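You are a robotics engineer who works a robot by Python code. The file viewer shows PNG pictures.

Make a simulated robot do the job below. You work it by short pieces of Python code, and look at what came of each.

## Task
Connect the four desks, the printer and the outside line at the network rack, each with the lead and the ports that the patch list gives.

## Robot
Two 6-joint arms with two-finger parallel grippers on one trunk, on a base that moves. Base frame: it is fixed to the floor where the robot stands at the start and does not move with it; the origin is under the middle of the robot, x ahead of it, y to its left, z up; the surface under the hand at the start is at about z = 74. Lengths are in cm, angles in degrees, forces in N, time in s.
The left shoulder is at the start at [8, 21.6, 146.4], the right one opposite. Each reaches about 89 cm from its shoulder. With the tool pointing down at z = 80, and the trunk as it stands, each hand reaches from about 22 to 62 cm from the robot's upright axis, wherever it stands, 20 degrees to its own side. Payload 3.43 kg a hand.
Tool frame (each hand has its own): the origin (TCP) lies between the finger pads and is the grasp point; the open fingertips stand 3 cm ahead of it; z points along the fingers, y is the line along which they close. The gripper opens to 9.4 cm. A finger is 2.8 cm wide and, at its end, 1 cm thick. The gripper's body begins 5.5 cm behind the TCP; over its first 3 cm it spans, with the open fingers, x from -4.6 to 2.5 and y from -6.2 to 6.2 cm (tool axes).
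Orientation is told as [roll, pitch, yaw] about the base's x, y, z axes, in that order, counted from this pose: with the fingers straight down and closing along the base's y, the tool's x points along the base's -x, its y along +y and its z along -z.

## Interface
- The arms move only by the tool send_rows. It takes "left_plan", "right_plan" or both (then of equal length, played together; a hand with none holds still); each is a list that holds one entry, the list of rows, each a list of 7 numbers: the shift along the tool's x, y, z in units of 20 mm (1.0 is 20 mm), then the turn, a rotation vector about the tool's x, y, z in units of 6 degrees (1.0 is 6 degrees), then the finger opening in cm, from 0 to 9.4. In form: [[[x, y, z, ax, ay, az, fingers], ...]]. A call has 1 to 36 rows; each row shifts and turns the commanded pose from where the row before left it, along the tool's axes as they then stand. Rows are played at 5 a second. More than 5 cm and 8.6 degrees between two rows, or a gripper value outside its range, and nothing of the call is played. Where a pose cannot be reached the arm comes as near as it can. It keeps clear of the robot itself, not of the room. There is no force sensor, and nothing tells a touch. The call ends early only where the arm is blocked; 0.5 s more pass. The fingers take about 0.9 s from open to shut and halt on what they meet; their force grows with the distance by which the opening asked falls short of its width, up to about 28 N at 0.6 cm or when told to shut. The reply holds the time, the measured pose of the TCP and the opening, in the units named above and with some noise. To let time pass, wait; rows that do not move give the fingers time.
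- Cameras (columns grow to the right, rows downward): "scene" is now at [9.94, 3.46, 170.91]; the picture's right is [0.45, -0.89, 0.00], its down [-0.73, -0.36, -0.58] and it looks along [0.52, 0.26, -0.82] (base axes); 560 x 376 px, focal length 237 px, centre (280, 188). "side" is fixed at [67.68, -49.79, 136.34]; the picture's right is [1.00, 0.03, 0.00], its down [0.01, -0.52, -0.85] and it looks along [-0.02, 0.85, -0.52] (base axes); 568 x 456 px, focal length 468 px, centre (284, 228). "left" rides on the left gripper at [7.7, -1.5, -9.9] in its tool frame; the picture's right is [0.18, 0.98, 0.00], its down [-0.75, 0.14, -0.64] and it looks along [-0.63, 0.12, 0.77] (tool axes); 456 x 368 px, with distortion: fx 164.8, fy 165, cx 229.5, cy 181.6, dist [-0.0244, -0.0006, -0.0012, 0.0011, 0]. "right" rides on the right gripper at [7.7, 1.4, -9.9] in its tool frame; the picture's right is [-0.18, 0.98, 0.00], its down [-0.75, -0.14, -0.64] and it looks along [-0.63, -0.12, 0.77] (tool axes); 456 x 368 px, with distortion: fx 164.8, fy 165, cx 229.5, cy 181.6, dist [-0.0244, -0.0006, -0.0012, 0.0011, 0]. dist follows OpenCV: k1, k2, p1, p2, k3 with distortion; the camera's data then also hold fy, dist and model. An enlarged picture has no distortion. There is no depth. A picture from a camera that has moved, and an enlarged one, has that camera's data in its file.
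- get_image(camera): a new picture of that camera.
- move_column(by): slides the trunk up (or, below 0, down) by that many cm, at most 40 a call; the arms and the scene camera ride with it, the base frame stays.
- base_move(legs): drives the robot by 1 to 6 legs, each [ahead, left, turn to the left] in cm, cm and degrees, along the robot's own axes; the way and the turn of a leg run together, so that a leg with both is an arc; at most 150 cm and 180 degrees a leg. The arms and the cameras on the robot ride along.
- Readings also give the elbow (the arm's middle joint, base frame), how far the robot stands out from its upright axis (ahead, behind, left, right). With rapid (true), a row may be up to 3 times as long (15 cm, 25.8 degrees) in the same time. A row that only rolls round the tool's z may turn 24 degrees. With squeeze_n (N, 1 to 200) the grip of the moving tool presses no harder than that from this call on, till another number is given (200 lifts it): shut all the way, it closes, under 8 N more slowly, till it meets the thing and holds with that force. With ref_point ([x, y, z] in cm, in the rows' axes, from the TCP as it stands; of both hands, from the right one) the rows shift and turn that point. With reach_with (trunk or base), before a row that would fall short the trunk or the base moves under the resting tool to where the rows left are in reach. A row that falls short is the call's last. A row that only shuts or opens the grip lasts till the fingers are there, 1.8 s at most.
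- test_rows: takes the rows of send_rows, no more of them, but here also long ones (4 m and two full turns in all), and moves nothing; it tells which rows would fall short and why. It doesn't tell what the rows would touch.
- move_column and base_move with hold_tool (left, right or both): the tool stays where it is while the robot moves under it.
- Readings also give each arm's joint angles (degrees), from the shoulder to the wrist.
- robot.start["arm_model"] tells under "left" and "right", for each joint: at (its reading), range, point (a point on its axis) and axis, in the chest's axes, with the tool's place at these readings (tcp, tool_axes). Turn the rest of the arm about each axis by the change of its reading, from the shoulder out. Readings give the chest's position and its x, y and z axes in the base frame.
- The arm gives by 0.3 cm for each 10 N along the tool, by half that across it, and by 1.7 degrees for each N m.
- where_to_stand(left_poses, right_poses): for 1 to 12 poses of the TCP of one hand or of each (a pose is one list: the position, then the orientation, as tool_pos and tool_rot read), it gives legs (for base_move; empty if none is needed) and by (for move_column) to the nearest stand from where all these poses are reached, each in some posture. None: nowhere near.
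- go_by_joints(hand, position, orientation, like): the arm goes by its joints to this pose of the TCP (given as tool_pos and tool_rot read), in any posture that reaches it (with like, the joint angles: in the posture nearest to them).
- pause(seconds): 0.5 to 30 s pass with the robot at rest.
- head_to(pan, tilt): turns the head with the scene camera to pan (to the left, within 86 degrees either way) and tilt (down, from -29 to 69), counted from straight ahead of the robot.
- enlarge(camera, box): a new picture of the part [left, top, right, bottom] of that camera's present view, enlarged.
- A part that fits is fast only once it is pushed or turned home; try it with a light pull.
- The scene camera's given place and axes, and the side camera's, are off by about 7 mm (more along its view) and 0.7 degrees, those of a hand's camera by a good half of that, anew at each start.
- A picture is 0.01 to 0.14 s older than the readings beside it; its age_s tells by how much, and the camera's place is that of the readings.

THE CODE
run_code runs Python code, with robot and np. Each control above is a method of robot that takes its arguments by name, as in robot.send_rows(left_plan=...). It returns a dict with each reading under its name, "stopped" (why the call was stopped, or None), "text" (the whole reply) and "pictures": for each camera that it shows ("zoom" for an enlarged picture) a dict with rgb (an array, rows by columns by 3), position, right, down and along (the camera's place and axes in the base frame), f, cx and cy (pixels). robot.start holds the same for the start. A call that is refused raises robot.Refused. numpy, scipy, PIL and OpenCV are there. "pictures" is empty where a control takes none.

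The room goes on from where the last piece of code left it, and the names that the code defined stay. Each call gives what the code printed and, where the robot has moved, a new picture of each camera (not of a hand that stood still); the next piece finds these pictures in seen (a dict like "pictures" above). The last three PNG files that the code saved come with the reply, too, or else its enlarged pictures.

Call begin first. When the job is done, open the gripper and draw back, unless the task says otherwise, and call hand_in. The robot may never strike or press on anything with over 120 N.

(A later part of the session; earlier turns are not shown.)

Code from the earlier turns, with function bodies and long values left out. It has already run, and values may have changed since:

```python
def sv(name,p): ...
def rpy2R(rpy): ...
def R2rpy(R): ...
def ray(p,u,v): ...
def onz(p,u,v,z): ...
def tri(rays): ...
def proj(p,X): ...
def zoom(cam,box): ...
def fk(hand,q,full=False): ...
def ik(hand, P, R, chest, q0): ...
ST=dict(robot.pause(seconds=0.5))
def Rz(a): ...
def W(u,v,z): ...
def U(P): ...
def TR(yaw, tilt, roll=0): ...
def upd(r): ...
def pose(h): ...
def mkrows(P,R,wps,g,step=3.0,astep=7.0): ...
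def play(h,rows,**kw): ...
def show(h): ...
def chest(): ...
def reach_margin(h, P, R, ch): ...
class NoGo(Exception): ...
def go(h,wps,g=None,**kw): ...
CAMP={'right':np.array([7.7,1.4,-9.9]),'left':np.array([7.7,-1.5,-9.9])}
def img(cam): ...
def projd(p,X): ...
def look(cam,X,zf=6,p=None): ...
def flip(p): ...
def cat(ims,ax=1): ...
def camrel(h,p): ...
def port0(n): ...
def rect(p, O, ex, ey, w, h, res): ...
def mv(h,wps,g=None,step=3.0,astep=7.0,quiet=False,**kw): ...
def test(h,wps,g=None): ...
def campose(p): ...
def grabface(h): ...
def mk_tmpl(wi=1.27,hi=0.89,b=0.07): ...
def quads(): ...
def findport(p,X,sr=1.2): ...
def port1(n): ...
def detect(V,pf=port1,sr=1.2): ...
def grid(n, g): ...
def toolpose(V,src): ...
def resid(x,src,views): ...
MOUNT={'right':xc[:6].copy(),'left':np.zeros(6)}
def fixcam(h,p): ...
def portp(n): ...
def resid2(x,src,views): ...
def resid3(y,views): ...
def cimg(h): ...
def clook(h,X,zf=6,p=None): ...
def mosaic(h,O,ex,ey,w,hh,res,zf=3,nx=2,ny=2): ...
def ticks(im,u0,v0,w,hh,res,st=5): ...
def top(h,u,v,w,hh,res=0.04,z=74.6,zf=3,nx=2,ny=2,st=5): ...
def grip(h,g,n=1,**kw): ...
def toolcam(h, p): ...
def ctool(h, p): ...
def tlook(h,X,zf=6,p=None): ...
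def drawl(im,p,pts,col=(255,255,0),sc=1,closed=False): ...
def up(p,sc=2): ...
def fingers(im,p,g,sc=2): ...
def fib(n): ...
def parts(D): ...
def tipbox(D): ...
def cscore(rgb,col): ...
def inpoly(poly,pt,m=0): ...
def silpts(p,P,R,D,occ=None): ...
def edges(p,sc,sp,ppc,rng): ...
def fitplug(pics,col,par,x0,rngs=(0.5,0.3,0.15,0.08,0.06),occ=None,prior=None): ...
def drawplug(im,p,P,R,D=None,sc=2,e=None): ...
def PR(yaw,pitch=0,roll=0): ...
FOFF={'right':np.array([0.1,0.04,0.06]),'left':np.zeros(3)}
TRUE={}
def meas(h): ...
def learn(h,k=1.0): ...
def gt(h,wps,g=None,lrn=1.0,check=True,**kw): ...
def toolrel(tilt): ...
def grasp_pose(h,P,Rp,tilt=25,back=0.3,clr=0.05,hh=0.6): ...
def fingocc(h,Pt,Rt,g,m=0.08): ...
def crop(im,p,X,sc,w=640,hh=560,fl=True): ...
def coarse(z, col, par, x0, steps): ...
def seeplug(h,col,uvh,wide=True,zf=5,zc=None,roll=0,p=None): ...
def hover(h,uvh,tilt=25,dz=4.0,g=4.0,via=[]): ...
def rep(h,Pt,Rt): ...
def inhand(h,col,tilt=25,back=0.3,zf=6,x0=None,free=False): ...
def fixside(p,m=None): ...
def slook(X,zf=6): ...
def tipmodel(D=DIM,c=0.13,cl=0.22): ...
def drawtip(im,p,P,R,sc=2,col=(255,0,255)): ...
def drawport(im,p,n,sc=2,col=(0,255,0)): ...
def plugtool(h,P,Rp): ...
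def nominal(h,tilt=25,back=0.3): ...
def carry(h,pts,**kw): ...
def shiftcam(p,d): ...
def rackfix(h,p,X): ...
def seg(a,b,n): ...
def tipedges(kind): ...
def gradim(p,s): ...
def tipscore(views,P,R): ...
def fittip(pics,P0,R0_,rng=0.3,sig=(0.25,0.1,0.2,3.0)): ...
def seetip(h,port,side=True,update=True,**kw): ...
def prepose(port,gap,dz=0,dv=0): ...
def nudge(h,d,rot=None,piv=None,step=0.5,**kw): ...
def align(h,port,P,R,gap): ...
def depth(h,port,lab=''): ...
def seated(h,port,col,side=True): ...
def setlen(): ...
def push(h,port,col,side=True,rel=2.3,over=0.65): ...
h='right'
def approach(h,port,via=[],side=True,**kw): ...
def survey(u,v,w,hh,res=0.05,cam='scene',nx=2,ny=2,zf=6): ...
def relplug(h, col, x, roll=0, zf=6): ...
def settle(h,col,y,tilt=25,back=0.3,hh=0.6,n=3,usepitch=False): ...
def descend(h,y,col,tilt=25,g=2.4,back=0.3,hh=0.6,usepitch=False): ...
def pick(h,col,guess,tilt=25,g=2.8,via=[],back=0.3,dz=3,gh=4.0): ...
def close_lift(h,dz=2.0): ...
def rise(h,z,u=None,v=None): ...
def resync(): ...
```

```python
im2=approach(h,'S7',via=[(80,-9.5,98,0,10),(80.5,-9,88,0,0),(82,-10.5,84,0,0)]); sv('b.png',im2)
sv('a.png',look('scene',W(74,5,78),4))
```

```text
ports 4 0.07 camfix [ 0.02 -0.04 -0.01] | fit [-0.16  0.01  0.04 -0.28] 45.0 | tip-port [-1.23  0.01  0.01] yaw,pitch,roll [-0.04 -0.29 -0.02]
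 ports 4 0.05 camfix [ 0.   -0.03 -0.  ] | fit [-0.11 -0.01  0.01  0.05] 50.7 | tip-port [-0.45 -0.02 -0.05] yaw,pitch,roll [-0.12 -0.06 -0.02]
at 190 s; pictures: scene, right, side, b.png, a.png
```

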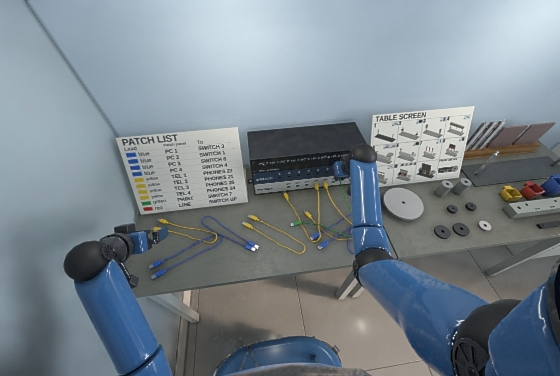

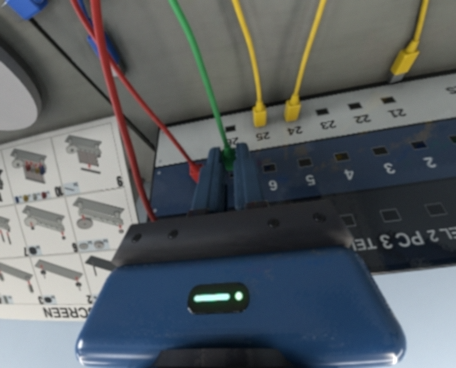

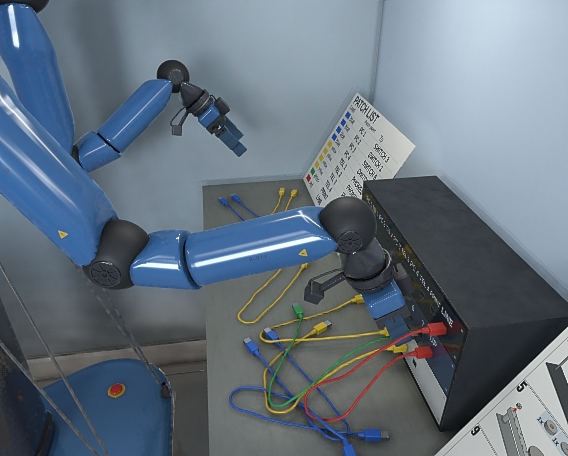

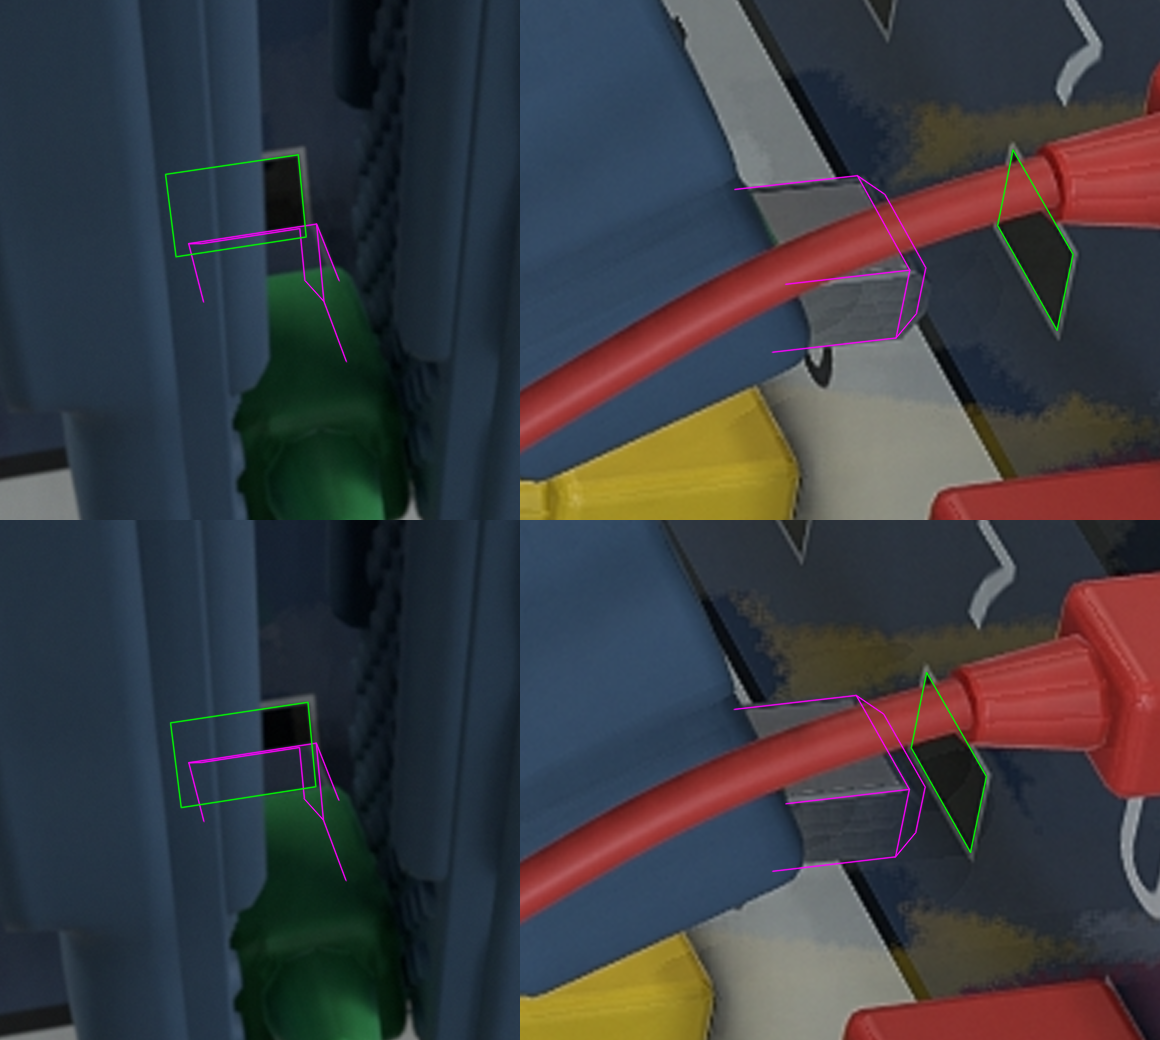

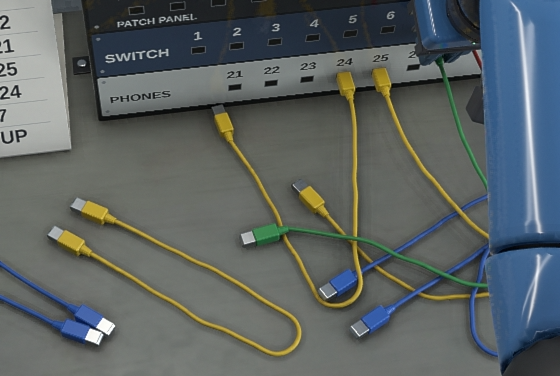

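```python
im=push(h,'S7','g',rel=2.1); sv('a.png',im)
gt(h,[rise(h,94,77,-7),(W(68,2,88),TR(50,25))],g=5.0)
im,_=top(h,70,5,30,24,0.035,z=74.8,zf=3,nx=2,ny=2); sv('b.png',im)
```

```text
start shoulder-port [-1.8  -0.01 -0.04] [-0.12 -0.06 -0.02] n 4 grip 1.27
  cmd -0.85 shoulder-port [-1.   -0.03 -0.04] [-0.04 -0.09 -0.05] n 4 grip 1.27
  cmd 0.65 shoulder-port [ 0.02 -0.05 -0.04] [ 0.13 -0.4   0.05] n 3 grip 1.27
  pull -0.31 shoulder-port [-0.02 -0.05 -0.04] [ 0.03  0.53 -0.  ] n 3 grip 1.27
 seated S7 [ 0.01 -0.04  0.04  0.27] 0.005 [(84, 84), (90, 103)]
at 201 s; pictures: scene, right, side, a.png, b.png
```

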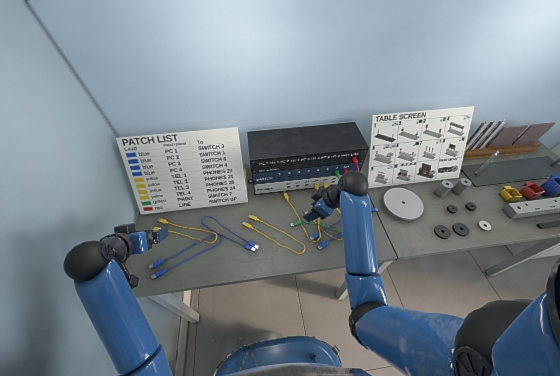

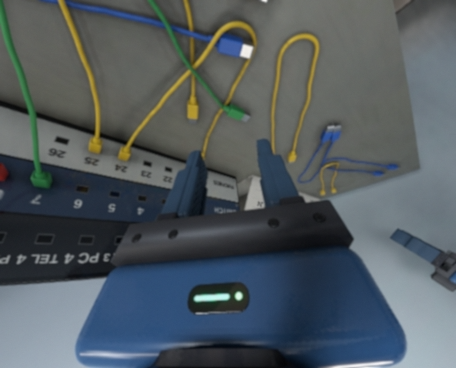

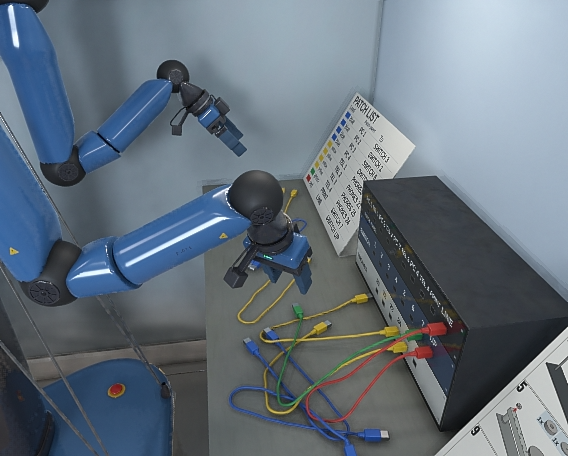

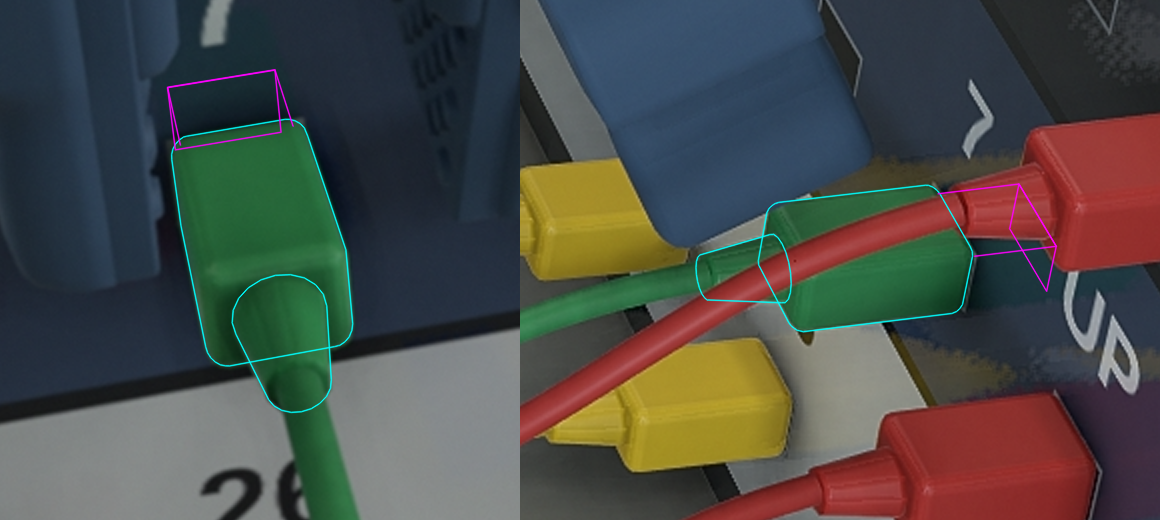

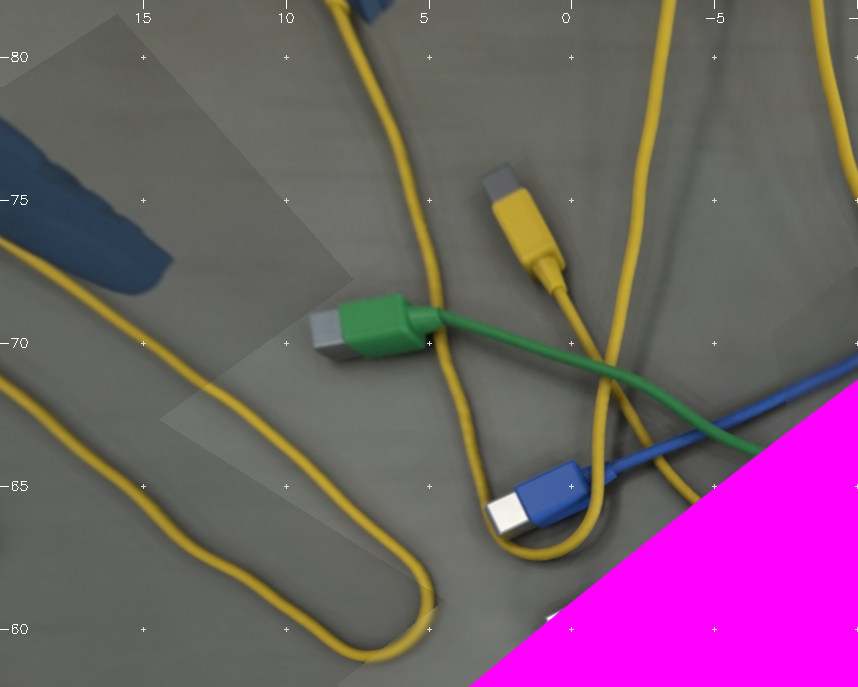

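```python
p=hover(h,[70.4,7.9,97],g=4.0,dz=3.5)
x,im1,y=seeplug(h,'g',[70.4,7.9,97],p=p)
y,inf,im2=relplug(h,'g',y); print(y,inf['med'],inf['n']); sv('a.png',cat([im1,im2])); show(h)
```

```text
plug [70.58  7.81 97.  ] 0.008 [(89, 91)] | free [70.56  8.12 97.73 74.26 -2.08  0.08] 0.004
[70.56  8.09 97.7  74.29 -2.32  0.26] 0.003 [(89, 89)]
right uvz [70.99  5.27 80.68] rpy [  0. -25.  97.] g 3.98 q [2.9, 20.8, 0.0, 78.5, 25.2, -102.4, -94.5]
at 203 s; pictures: scene, right, side, a.png
```

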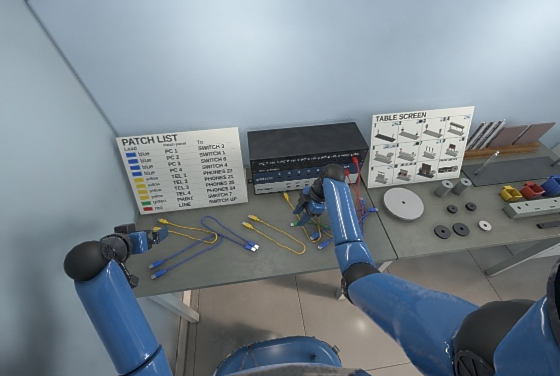

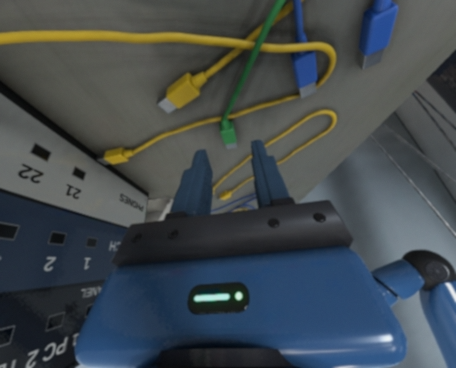

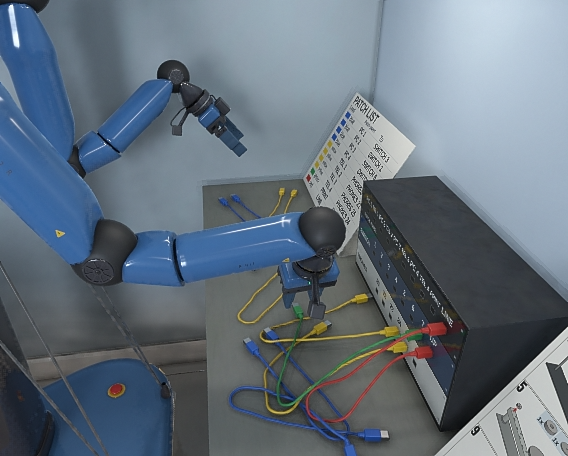

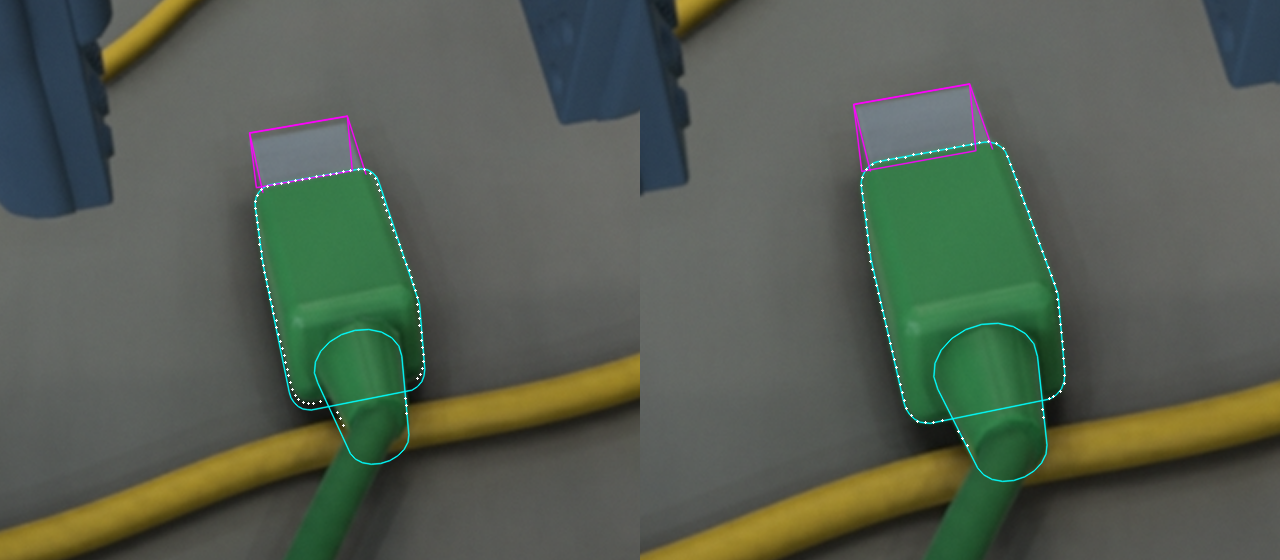

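```python
_relplug=relplug
def relplug(h,col,x,roll=0,zf=6):
    y,inf,im=_relplug(h,col,x,roll,zf)
    Pt,Rt=TRUE[h]; c=Pt+Rt@(CAMP[h]+MOUNT[h][:3]); P=W(y[0],y[1],y[3]); d=(P-c)/np.linalg.norm(P-c)
    q=U(P-0.12*d); y=y.copy(); y[0],y[1],y[3]=q; y[4]-=0.8
    return y,inf,im
y,im=descend(h,[70.57,8.0,97.7,74.4,-2,0],'g',g=2.6,back=0.3); sv('a.png',im)
w=close_lift(h)
if 1.2<w<1.35:
    carry(h,[(71,7,84,85),(75,0,92,40),(79,-10,93,5)],step=1.5)
    sv('c.png',zoom('side',[220,250,480,456]))
    im2=approach(h,'PRINT',via=[(81.5,-13.3,91,0,0)]); sv('b.png',im2)
```

```text
plug [70.54  7.92 97.91 74.47 -2.98  0.21] 0.001 [(78, 78)] err [-0.08 -0.05 -0.03] yaw 0.4
 grip 1.3
 ports 3 0.04 camfix [ 0.03 -0.04  0.04] | fit [-0.07 -0.01  0.02  0.07] 55.1 | tip-port [-0.88  0.04 -0.01] yaw,pitch,roll [-0.15 -0.19 -0.06]
 ports 3 0.02 camfix [ 0.01 -0.08 -0.08] | fit [ 0.07 -0.03 -0.08  0.1 ] 56.1 | tip-port [-0.45 -0.02  0.04] yaw,pitch,roll [ 0.36 -0.2  -0.15]
at 214 s; pictures: scene, right, side, a.png, c.png, b.png
```

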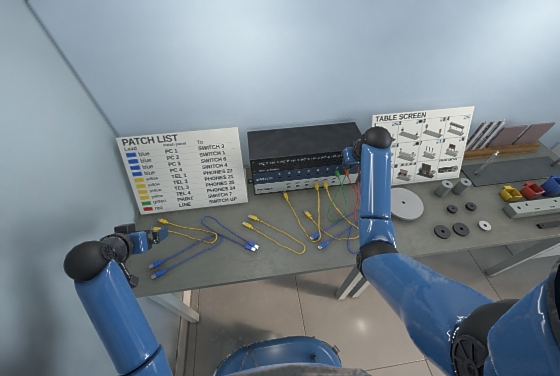

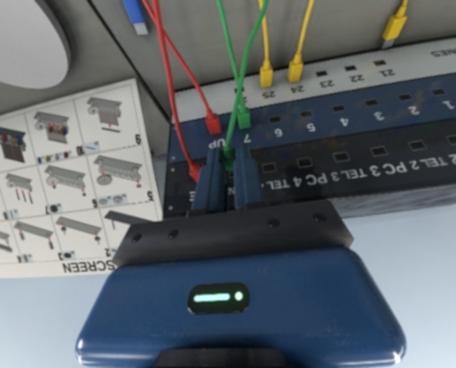

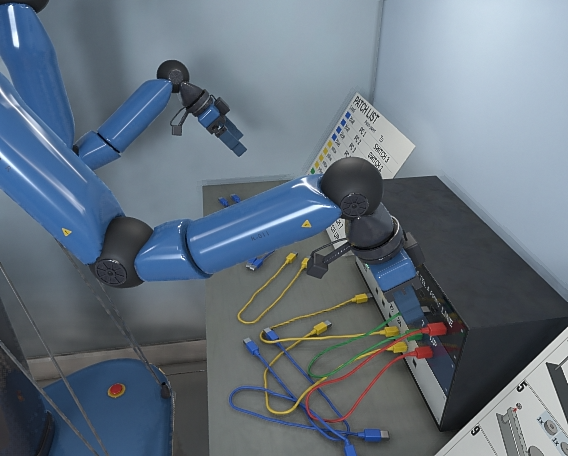

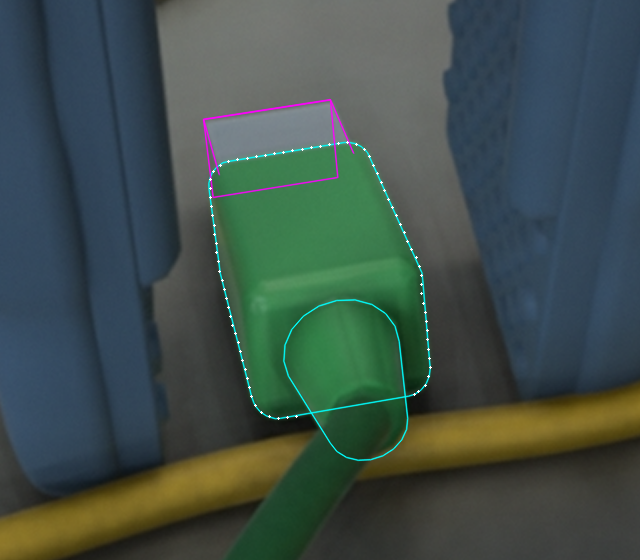

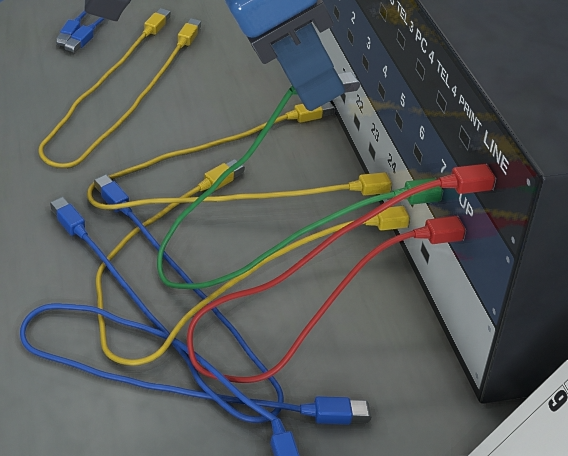

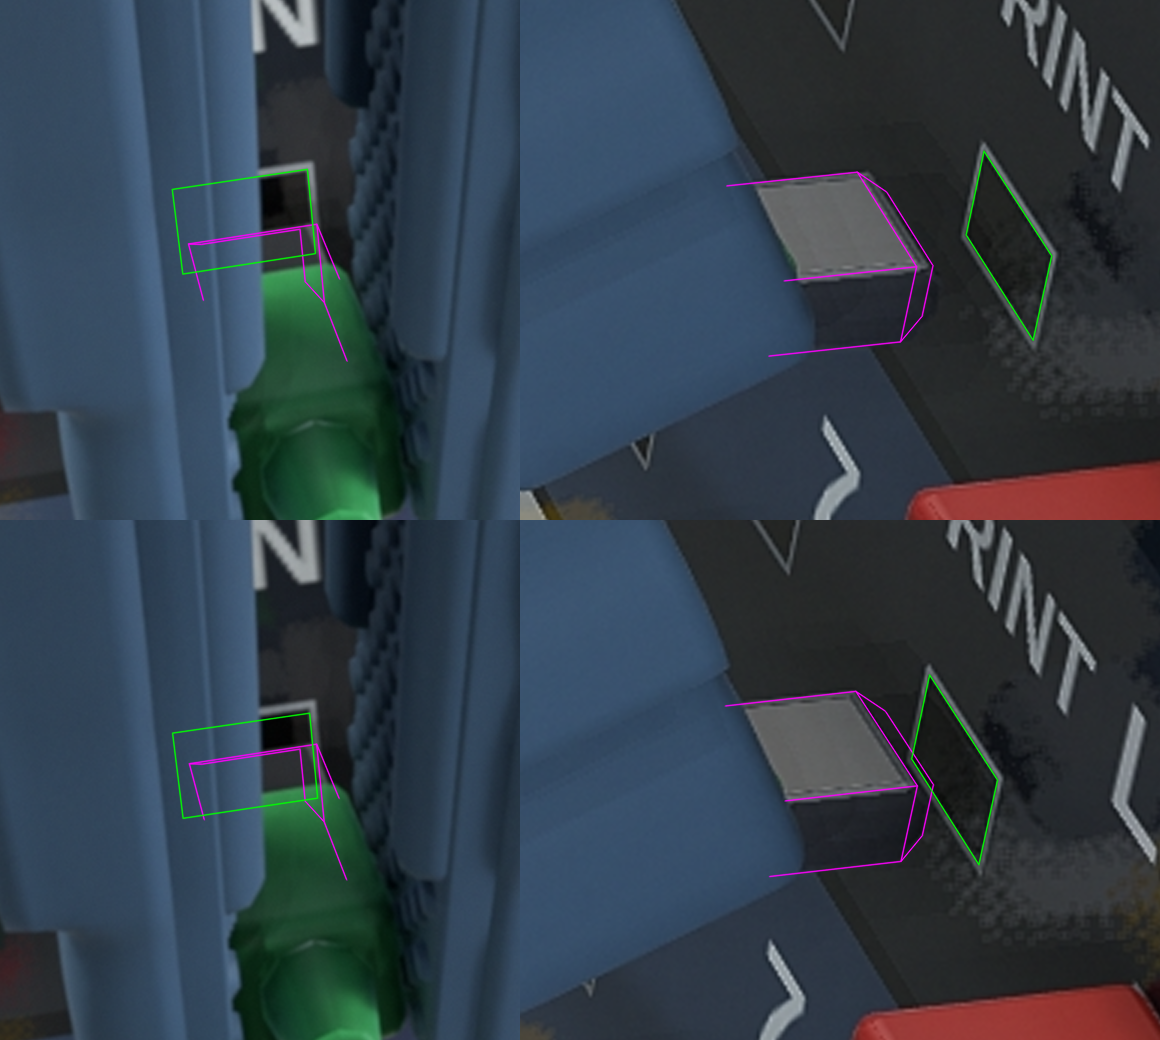

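```python
im=push(h,'PRINT','g',rel=2.1); sv('a.png',im)
gt(h,[(W(74,-12,99),TR(0,30)),(W(64,-10,93),TR(0,26)),(W(62,-10,88),TR(0,18))],g=9.0)
im,_=top(h,68,-10,38,30,0.04,z=74.6,zf=2.6,nx=3,ny=2); sv('b.png',im)
```

```text
start shoulder-port [-1.79 -0.03 -0.04] [ 0.35 -0.21 -0.14] n 3 grip 1.31
  cmd -0.85 shoulder-port [-0.95 -0.08 -0.04] [ 0.42  0.13 -0.15] n 2 grip 1.3
  cmd 0.65 shoulder-port [-0.02 -0.08 -0.02] [ 0.26 -0.54 -0.19] n 2 grip 1.3
  pull -0.35 shoulder-port [ 0.02 -0.07 -0.05] [ 0.26  0.51 -0.26] n 2 grip 1.3
 seated PRINT [ 0.01 -0.04  0.03 -0.51] 0.004 [(82, 82), (100, 102)]
at 225 s; pictures: scene, right, side, a.png, b.png
```

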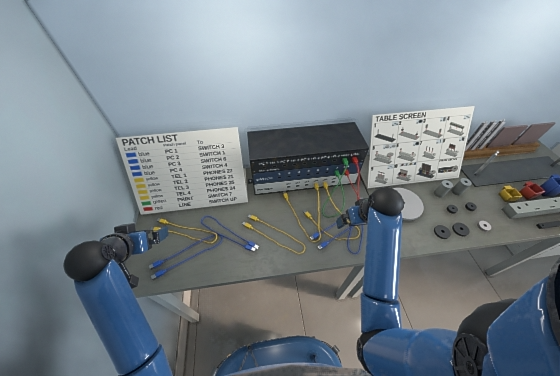

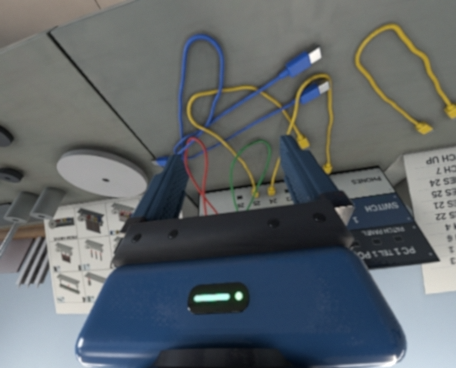

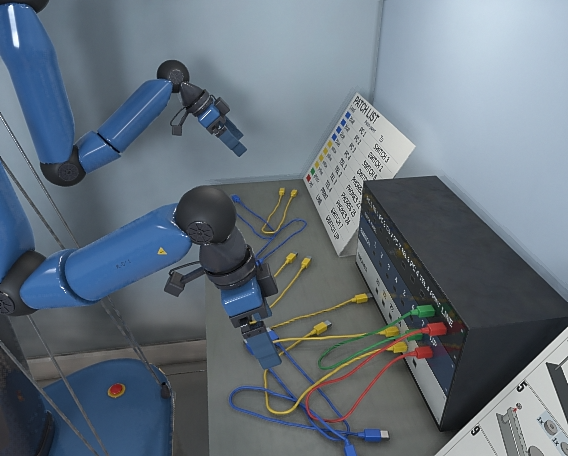

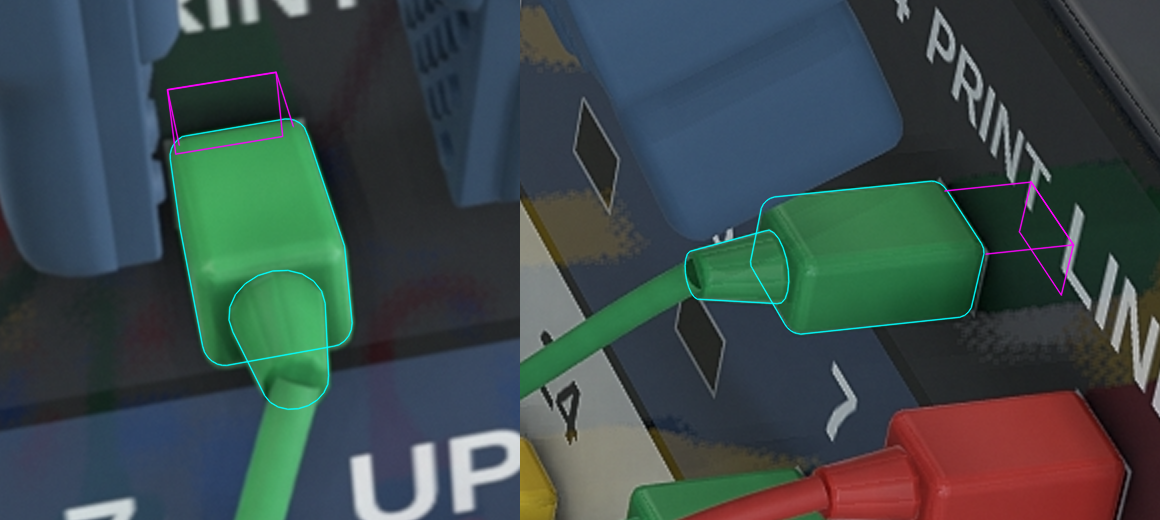

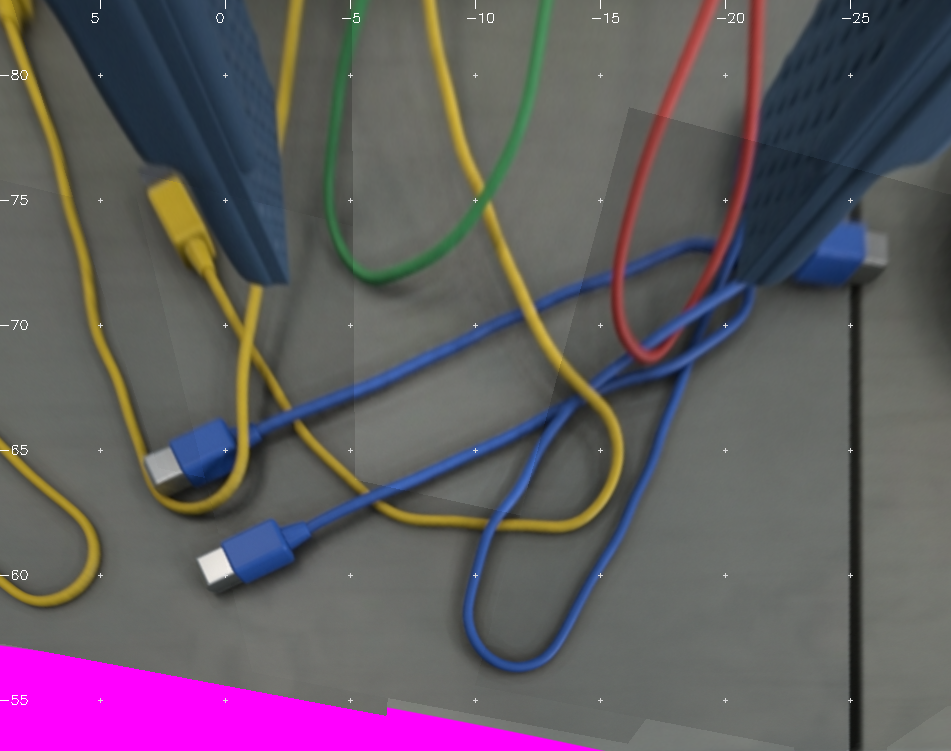

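```python
TZ=73.93
def cablepose(h,u,v,yaw,tilt=5,clr=0.05,z=None):
    Rt=TR(yaw,tilt); t=np.radians(tilt)
    corner=W(u,v,(TZ if z is None else z)+clr)+PR(yaw)@[-1.4*np.cos(t),0,0]
    return corner-Rt@(np.array([1.4,0,3.0])+FOFF[h]),Rt
Pg,Rg=cablepose(h,59.2,-9.85,-6,5)
gt(h,[(Pg+[0,0,3],Rg)],g=2.2)
im,_=top(h,60,-11,12,12,0.02,z=74.15,zf=3,nx=1,ny=1,st=2); sv('a.png',im)
```

```text
at 226 s; pictures: scene, right, side, a.png
```

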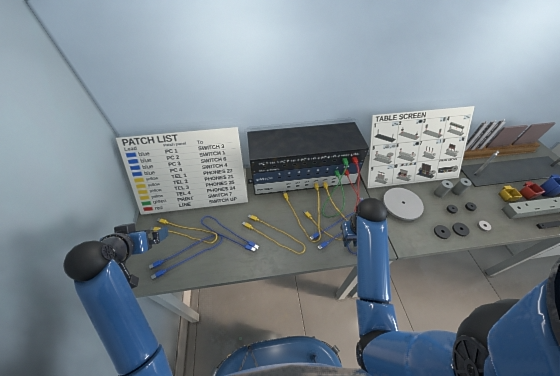

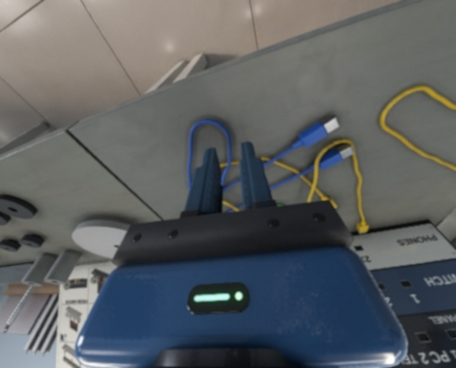

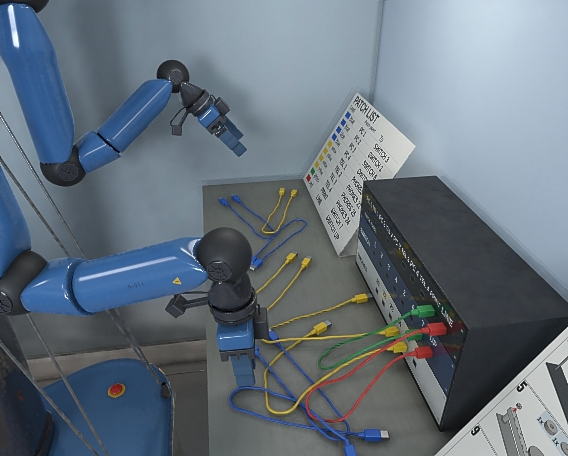

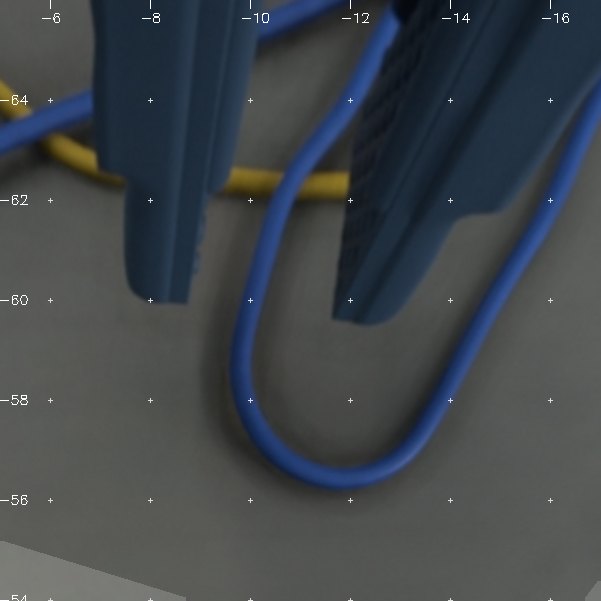

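```python
Pg,Rg=cablepose(h,59.4,-9.9,-6,5)
gt(h,[(Pg,Rg)],step=1.0,lrn=0); rep(h,Pg,Rg)
print(grip(h,0.0))
gt(h,[(Pg+[0,0,3],Rg),(Pg+W(-2,0,10),TR(-6,15))],step=1.0)
print(ST['right_grip_width'])
sv('a.png',zoom('side',[190,270,420,456]))
r=upd(robot.move_column(by=8)); resync()
sv('b.png',zoom('side',[190,270,420,456]))
```

```text
true-target [-0.  -0.1 -0. ] [-0.22  0.   -0.04]
0.31
0.31
at 232 s; pictures: scene, right, left, side, a.png, b.png
```

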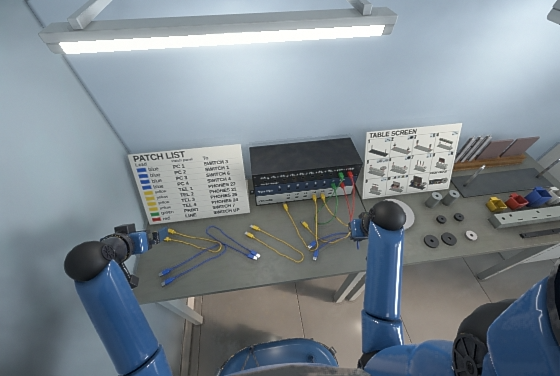

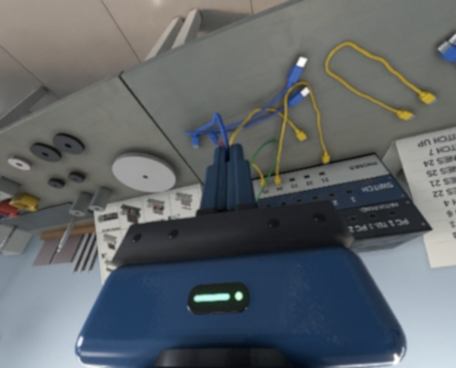

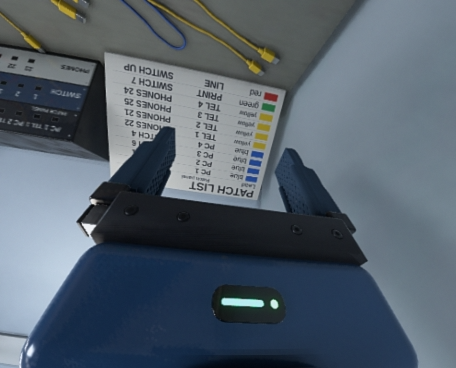

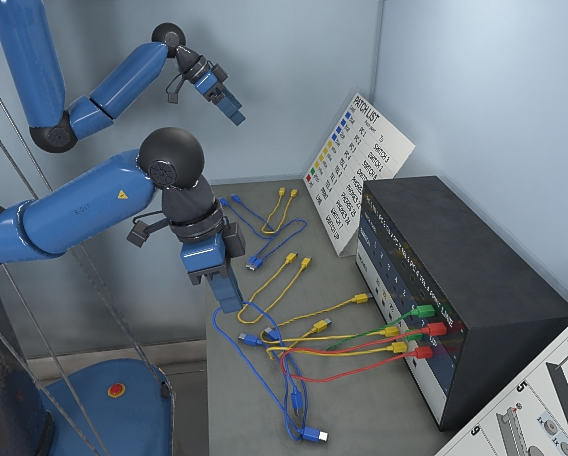

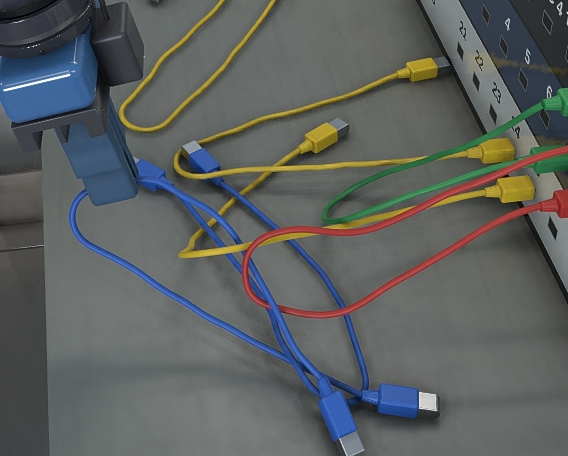

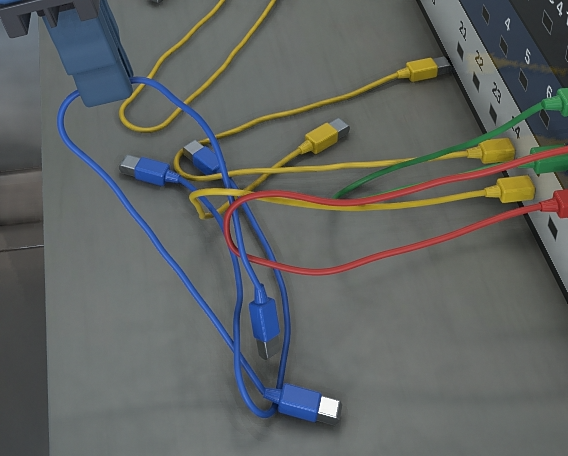

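```python
r=upd(robot.move_column(by=7)); resync(); print(ST['right_grip_width'])
sv('a.png',zoom('side',[190,250,430,456]))
sv('b.png',look('scene',W(66,-13,82),5))
```

```text
0.31
at 235 s; pictures: scene, right, left, side, a.png, b.png
```

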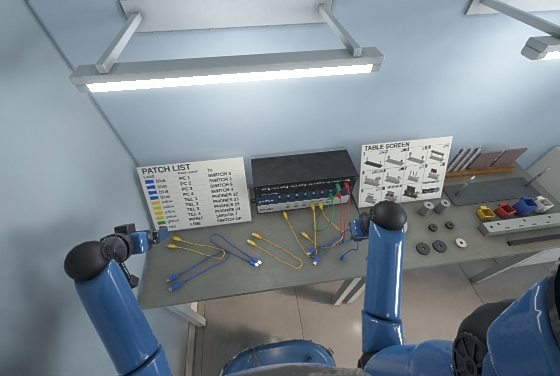

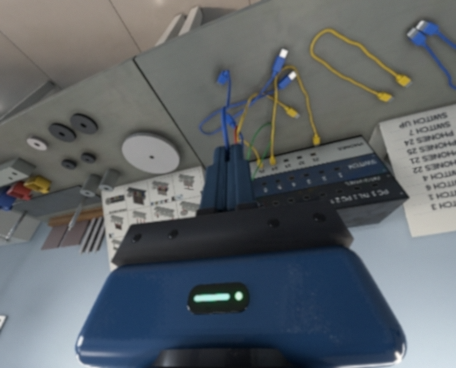

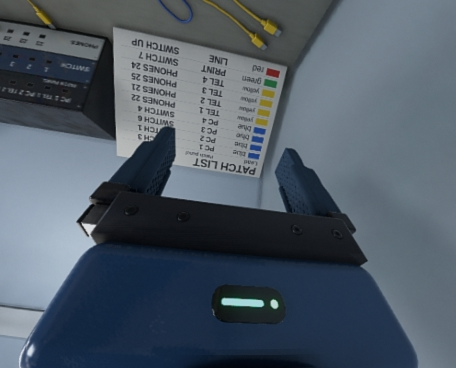

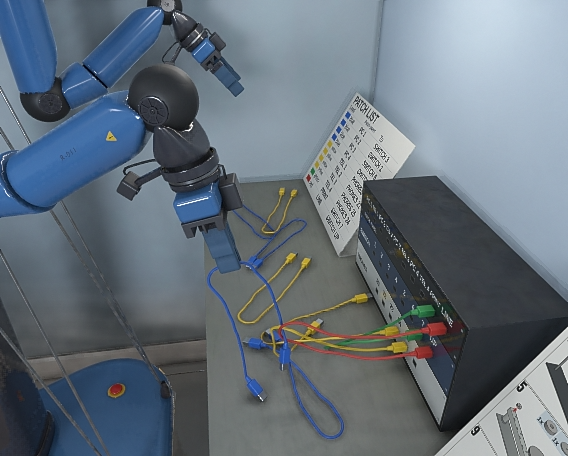

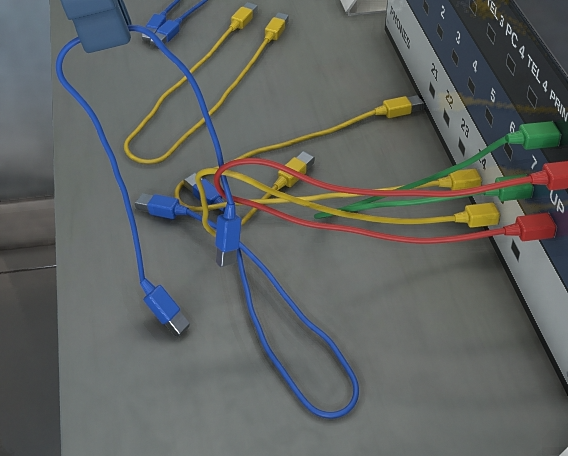

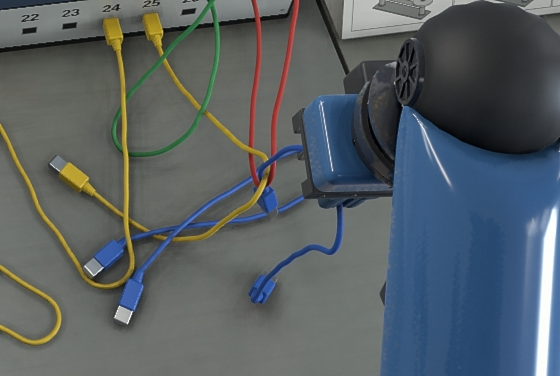

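```python
P,R,_=meas(h)
gt(h,[(P+W(0,0,6),TR(-6,24))],step=0.7); print(ST['right_grip_width'])
sv('a.png',zoom('side',[190,230,450,440]))
sv('b.png',look('scene',W(66,-13,82),5))
```

```text
0.31
at 238 s; pictures: scene, right, side, a.png, b.png
```

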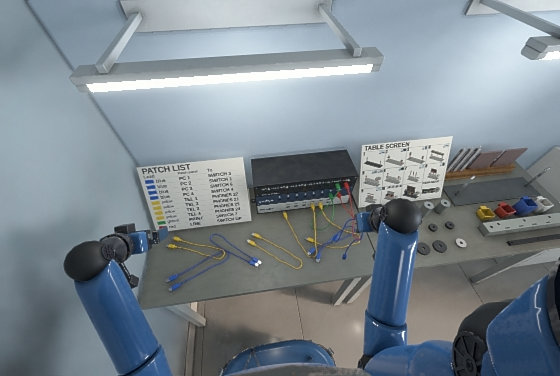

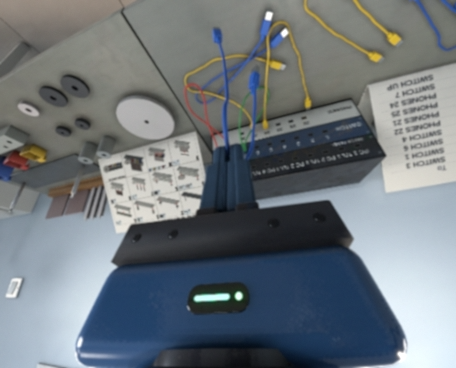

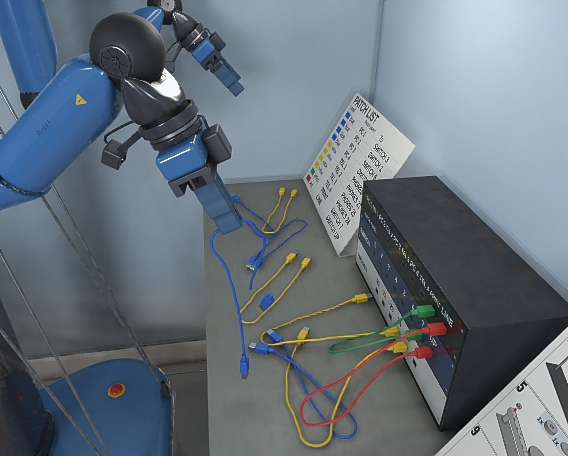

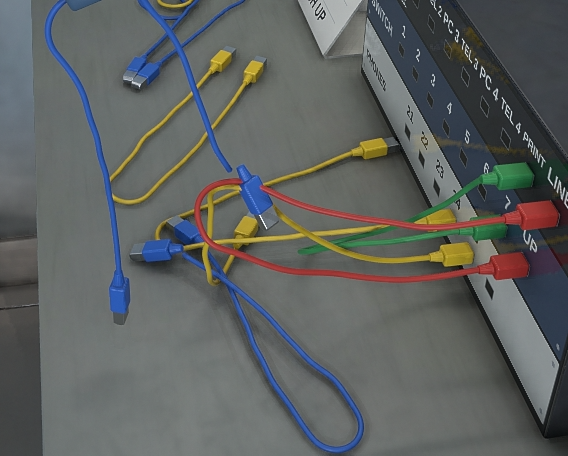

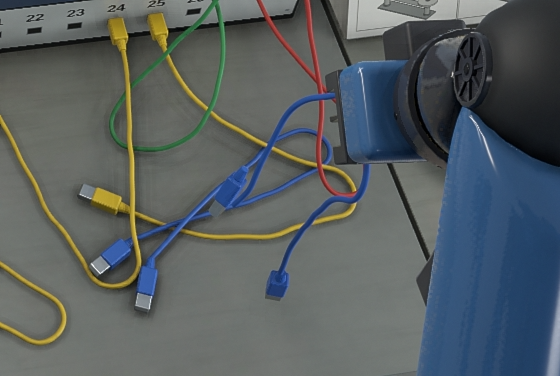

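```python
robot.pause(seconds=2)
gt(h,[(W(66,-6,112),TR(-6,28)),(W(76,15,111),TR(-6,28))],step=1.5); upd(robot.pause(seconds=2))
print(ST['right_grip_width'])
sv('a.png',zoom('side',[220,120,460,340]))
sv('b.png',look('scene',W(76,15,84),4))
```

```text
0.31
at 250 s; pictures: scene, right, side, a.png, b.png
```

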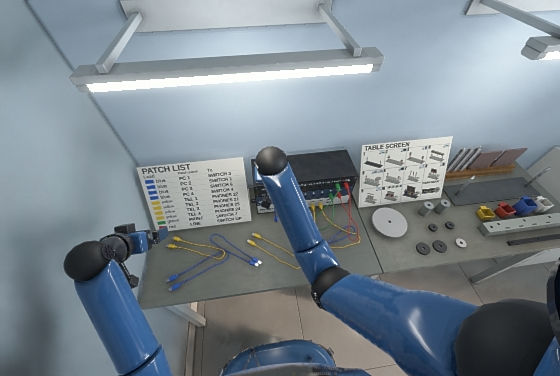

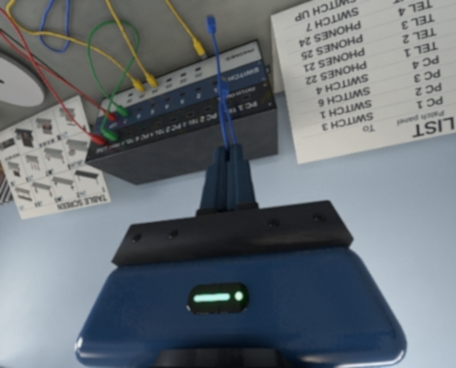

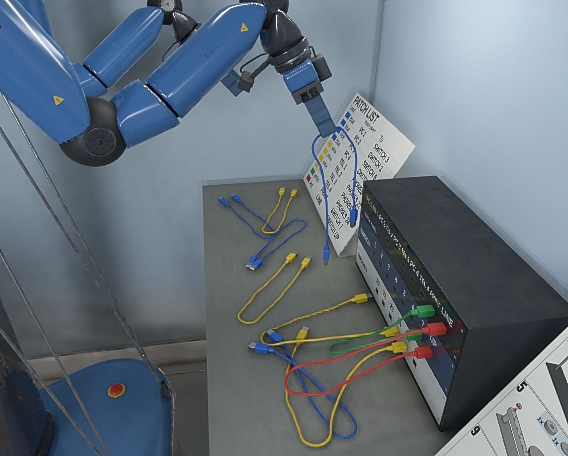

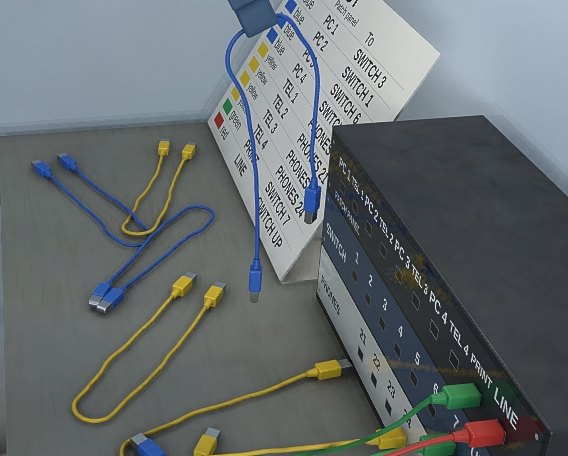

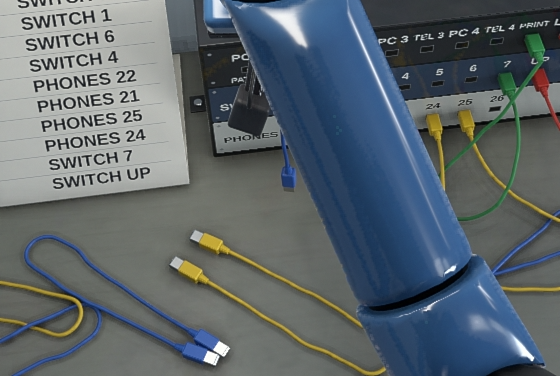

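```python
gt(h,[(W(76,16,106),TR(-10,26)),(W(74,16.5,102),TR(-15,24)),(W(70,17,97),TR(-25,20)),(W(67,17,92),TR(-30,16))],step=1.0)
sv('a.png',zoom('side',[220,160,420,340]))
```

```text
at 256 s; pictures: scene, right, side, a.png
```

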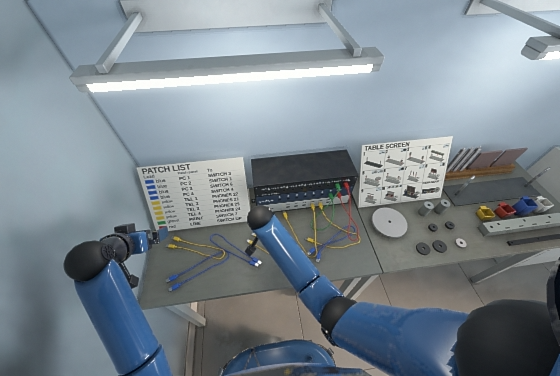

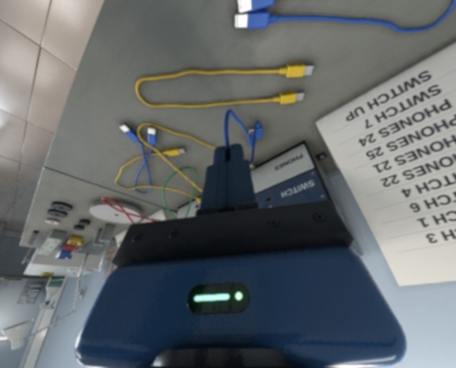

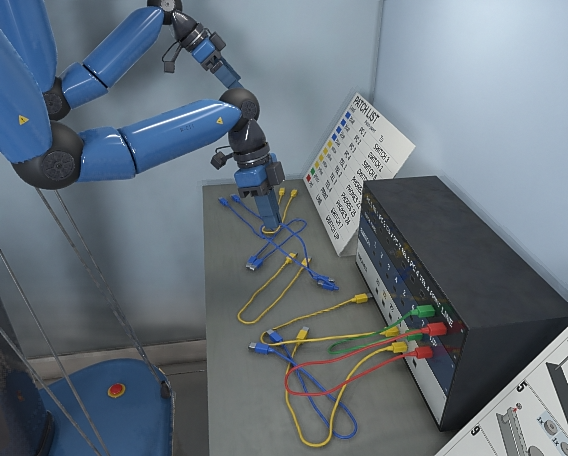

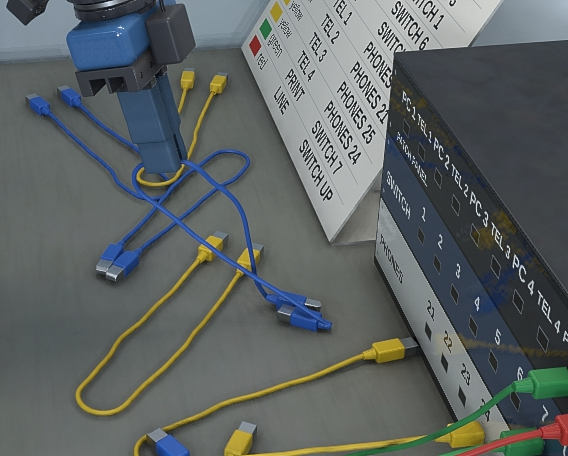

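```python
gt(h,[(W(62,17.5,88),TR(-25,12)),(W(57.5,18,84),TR(-20,10))],step=1.0)
sv('a.png',zoom('side',[200,190,380,340]))
im,_=top(h,72,15,22,24,0.035,z=74.6,zf=3.5,nx=2,ny=2); sv('b.png',im)
```

```text
at 259 s; pictures: scene, right, side, a.png, b.png
```

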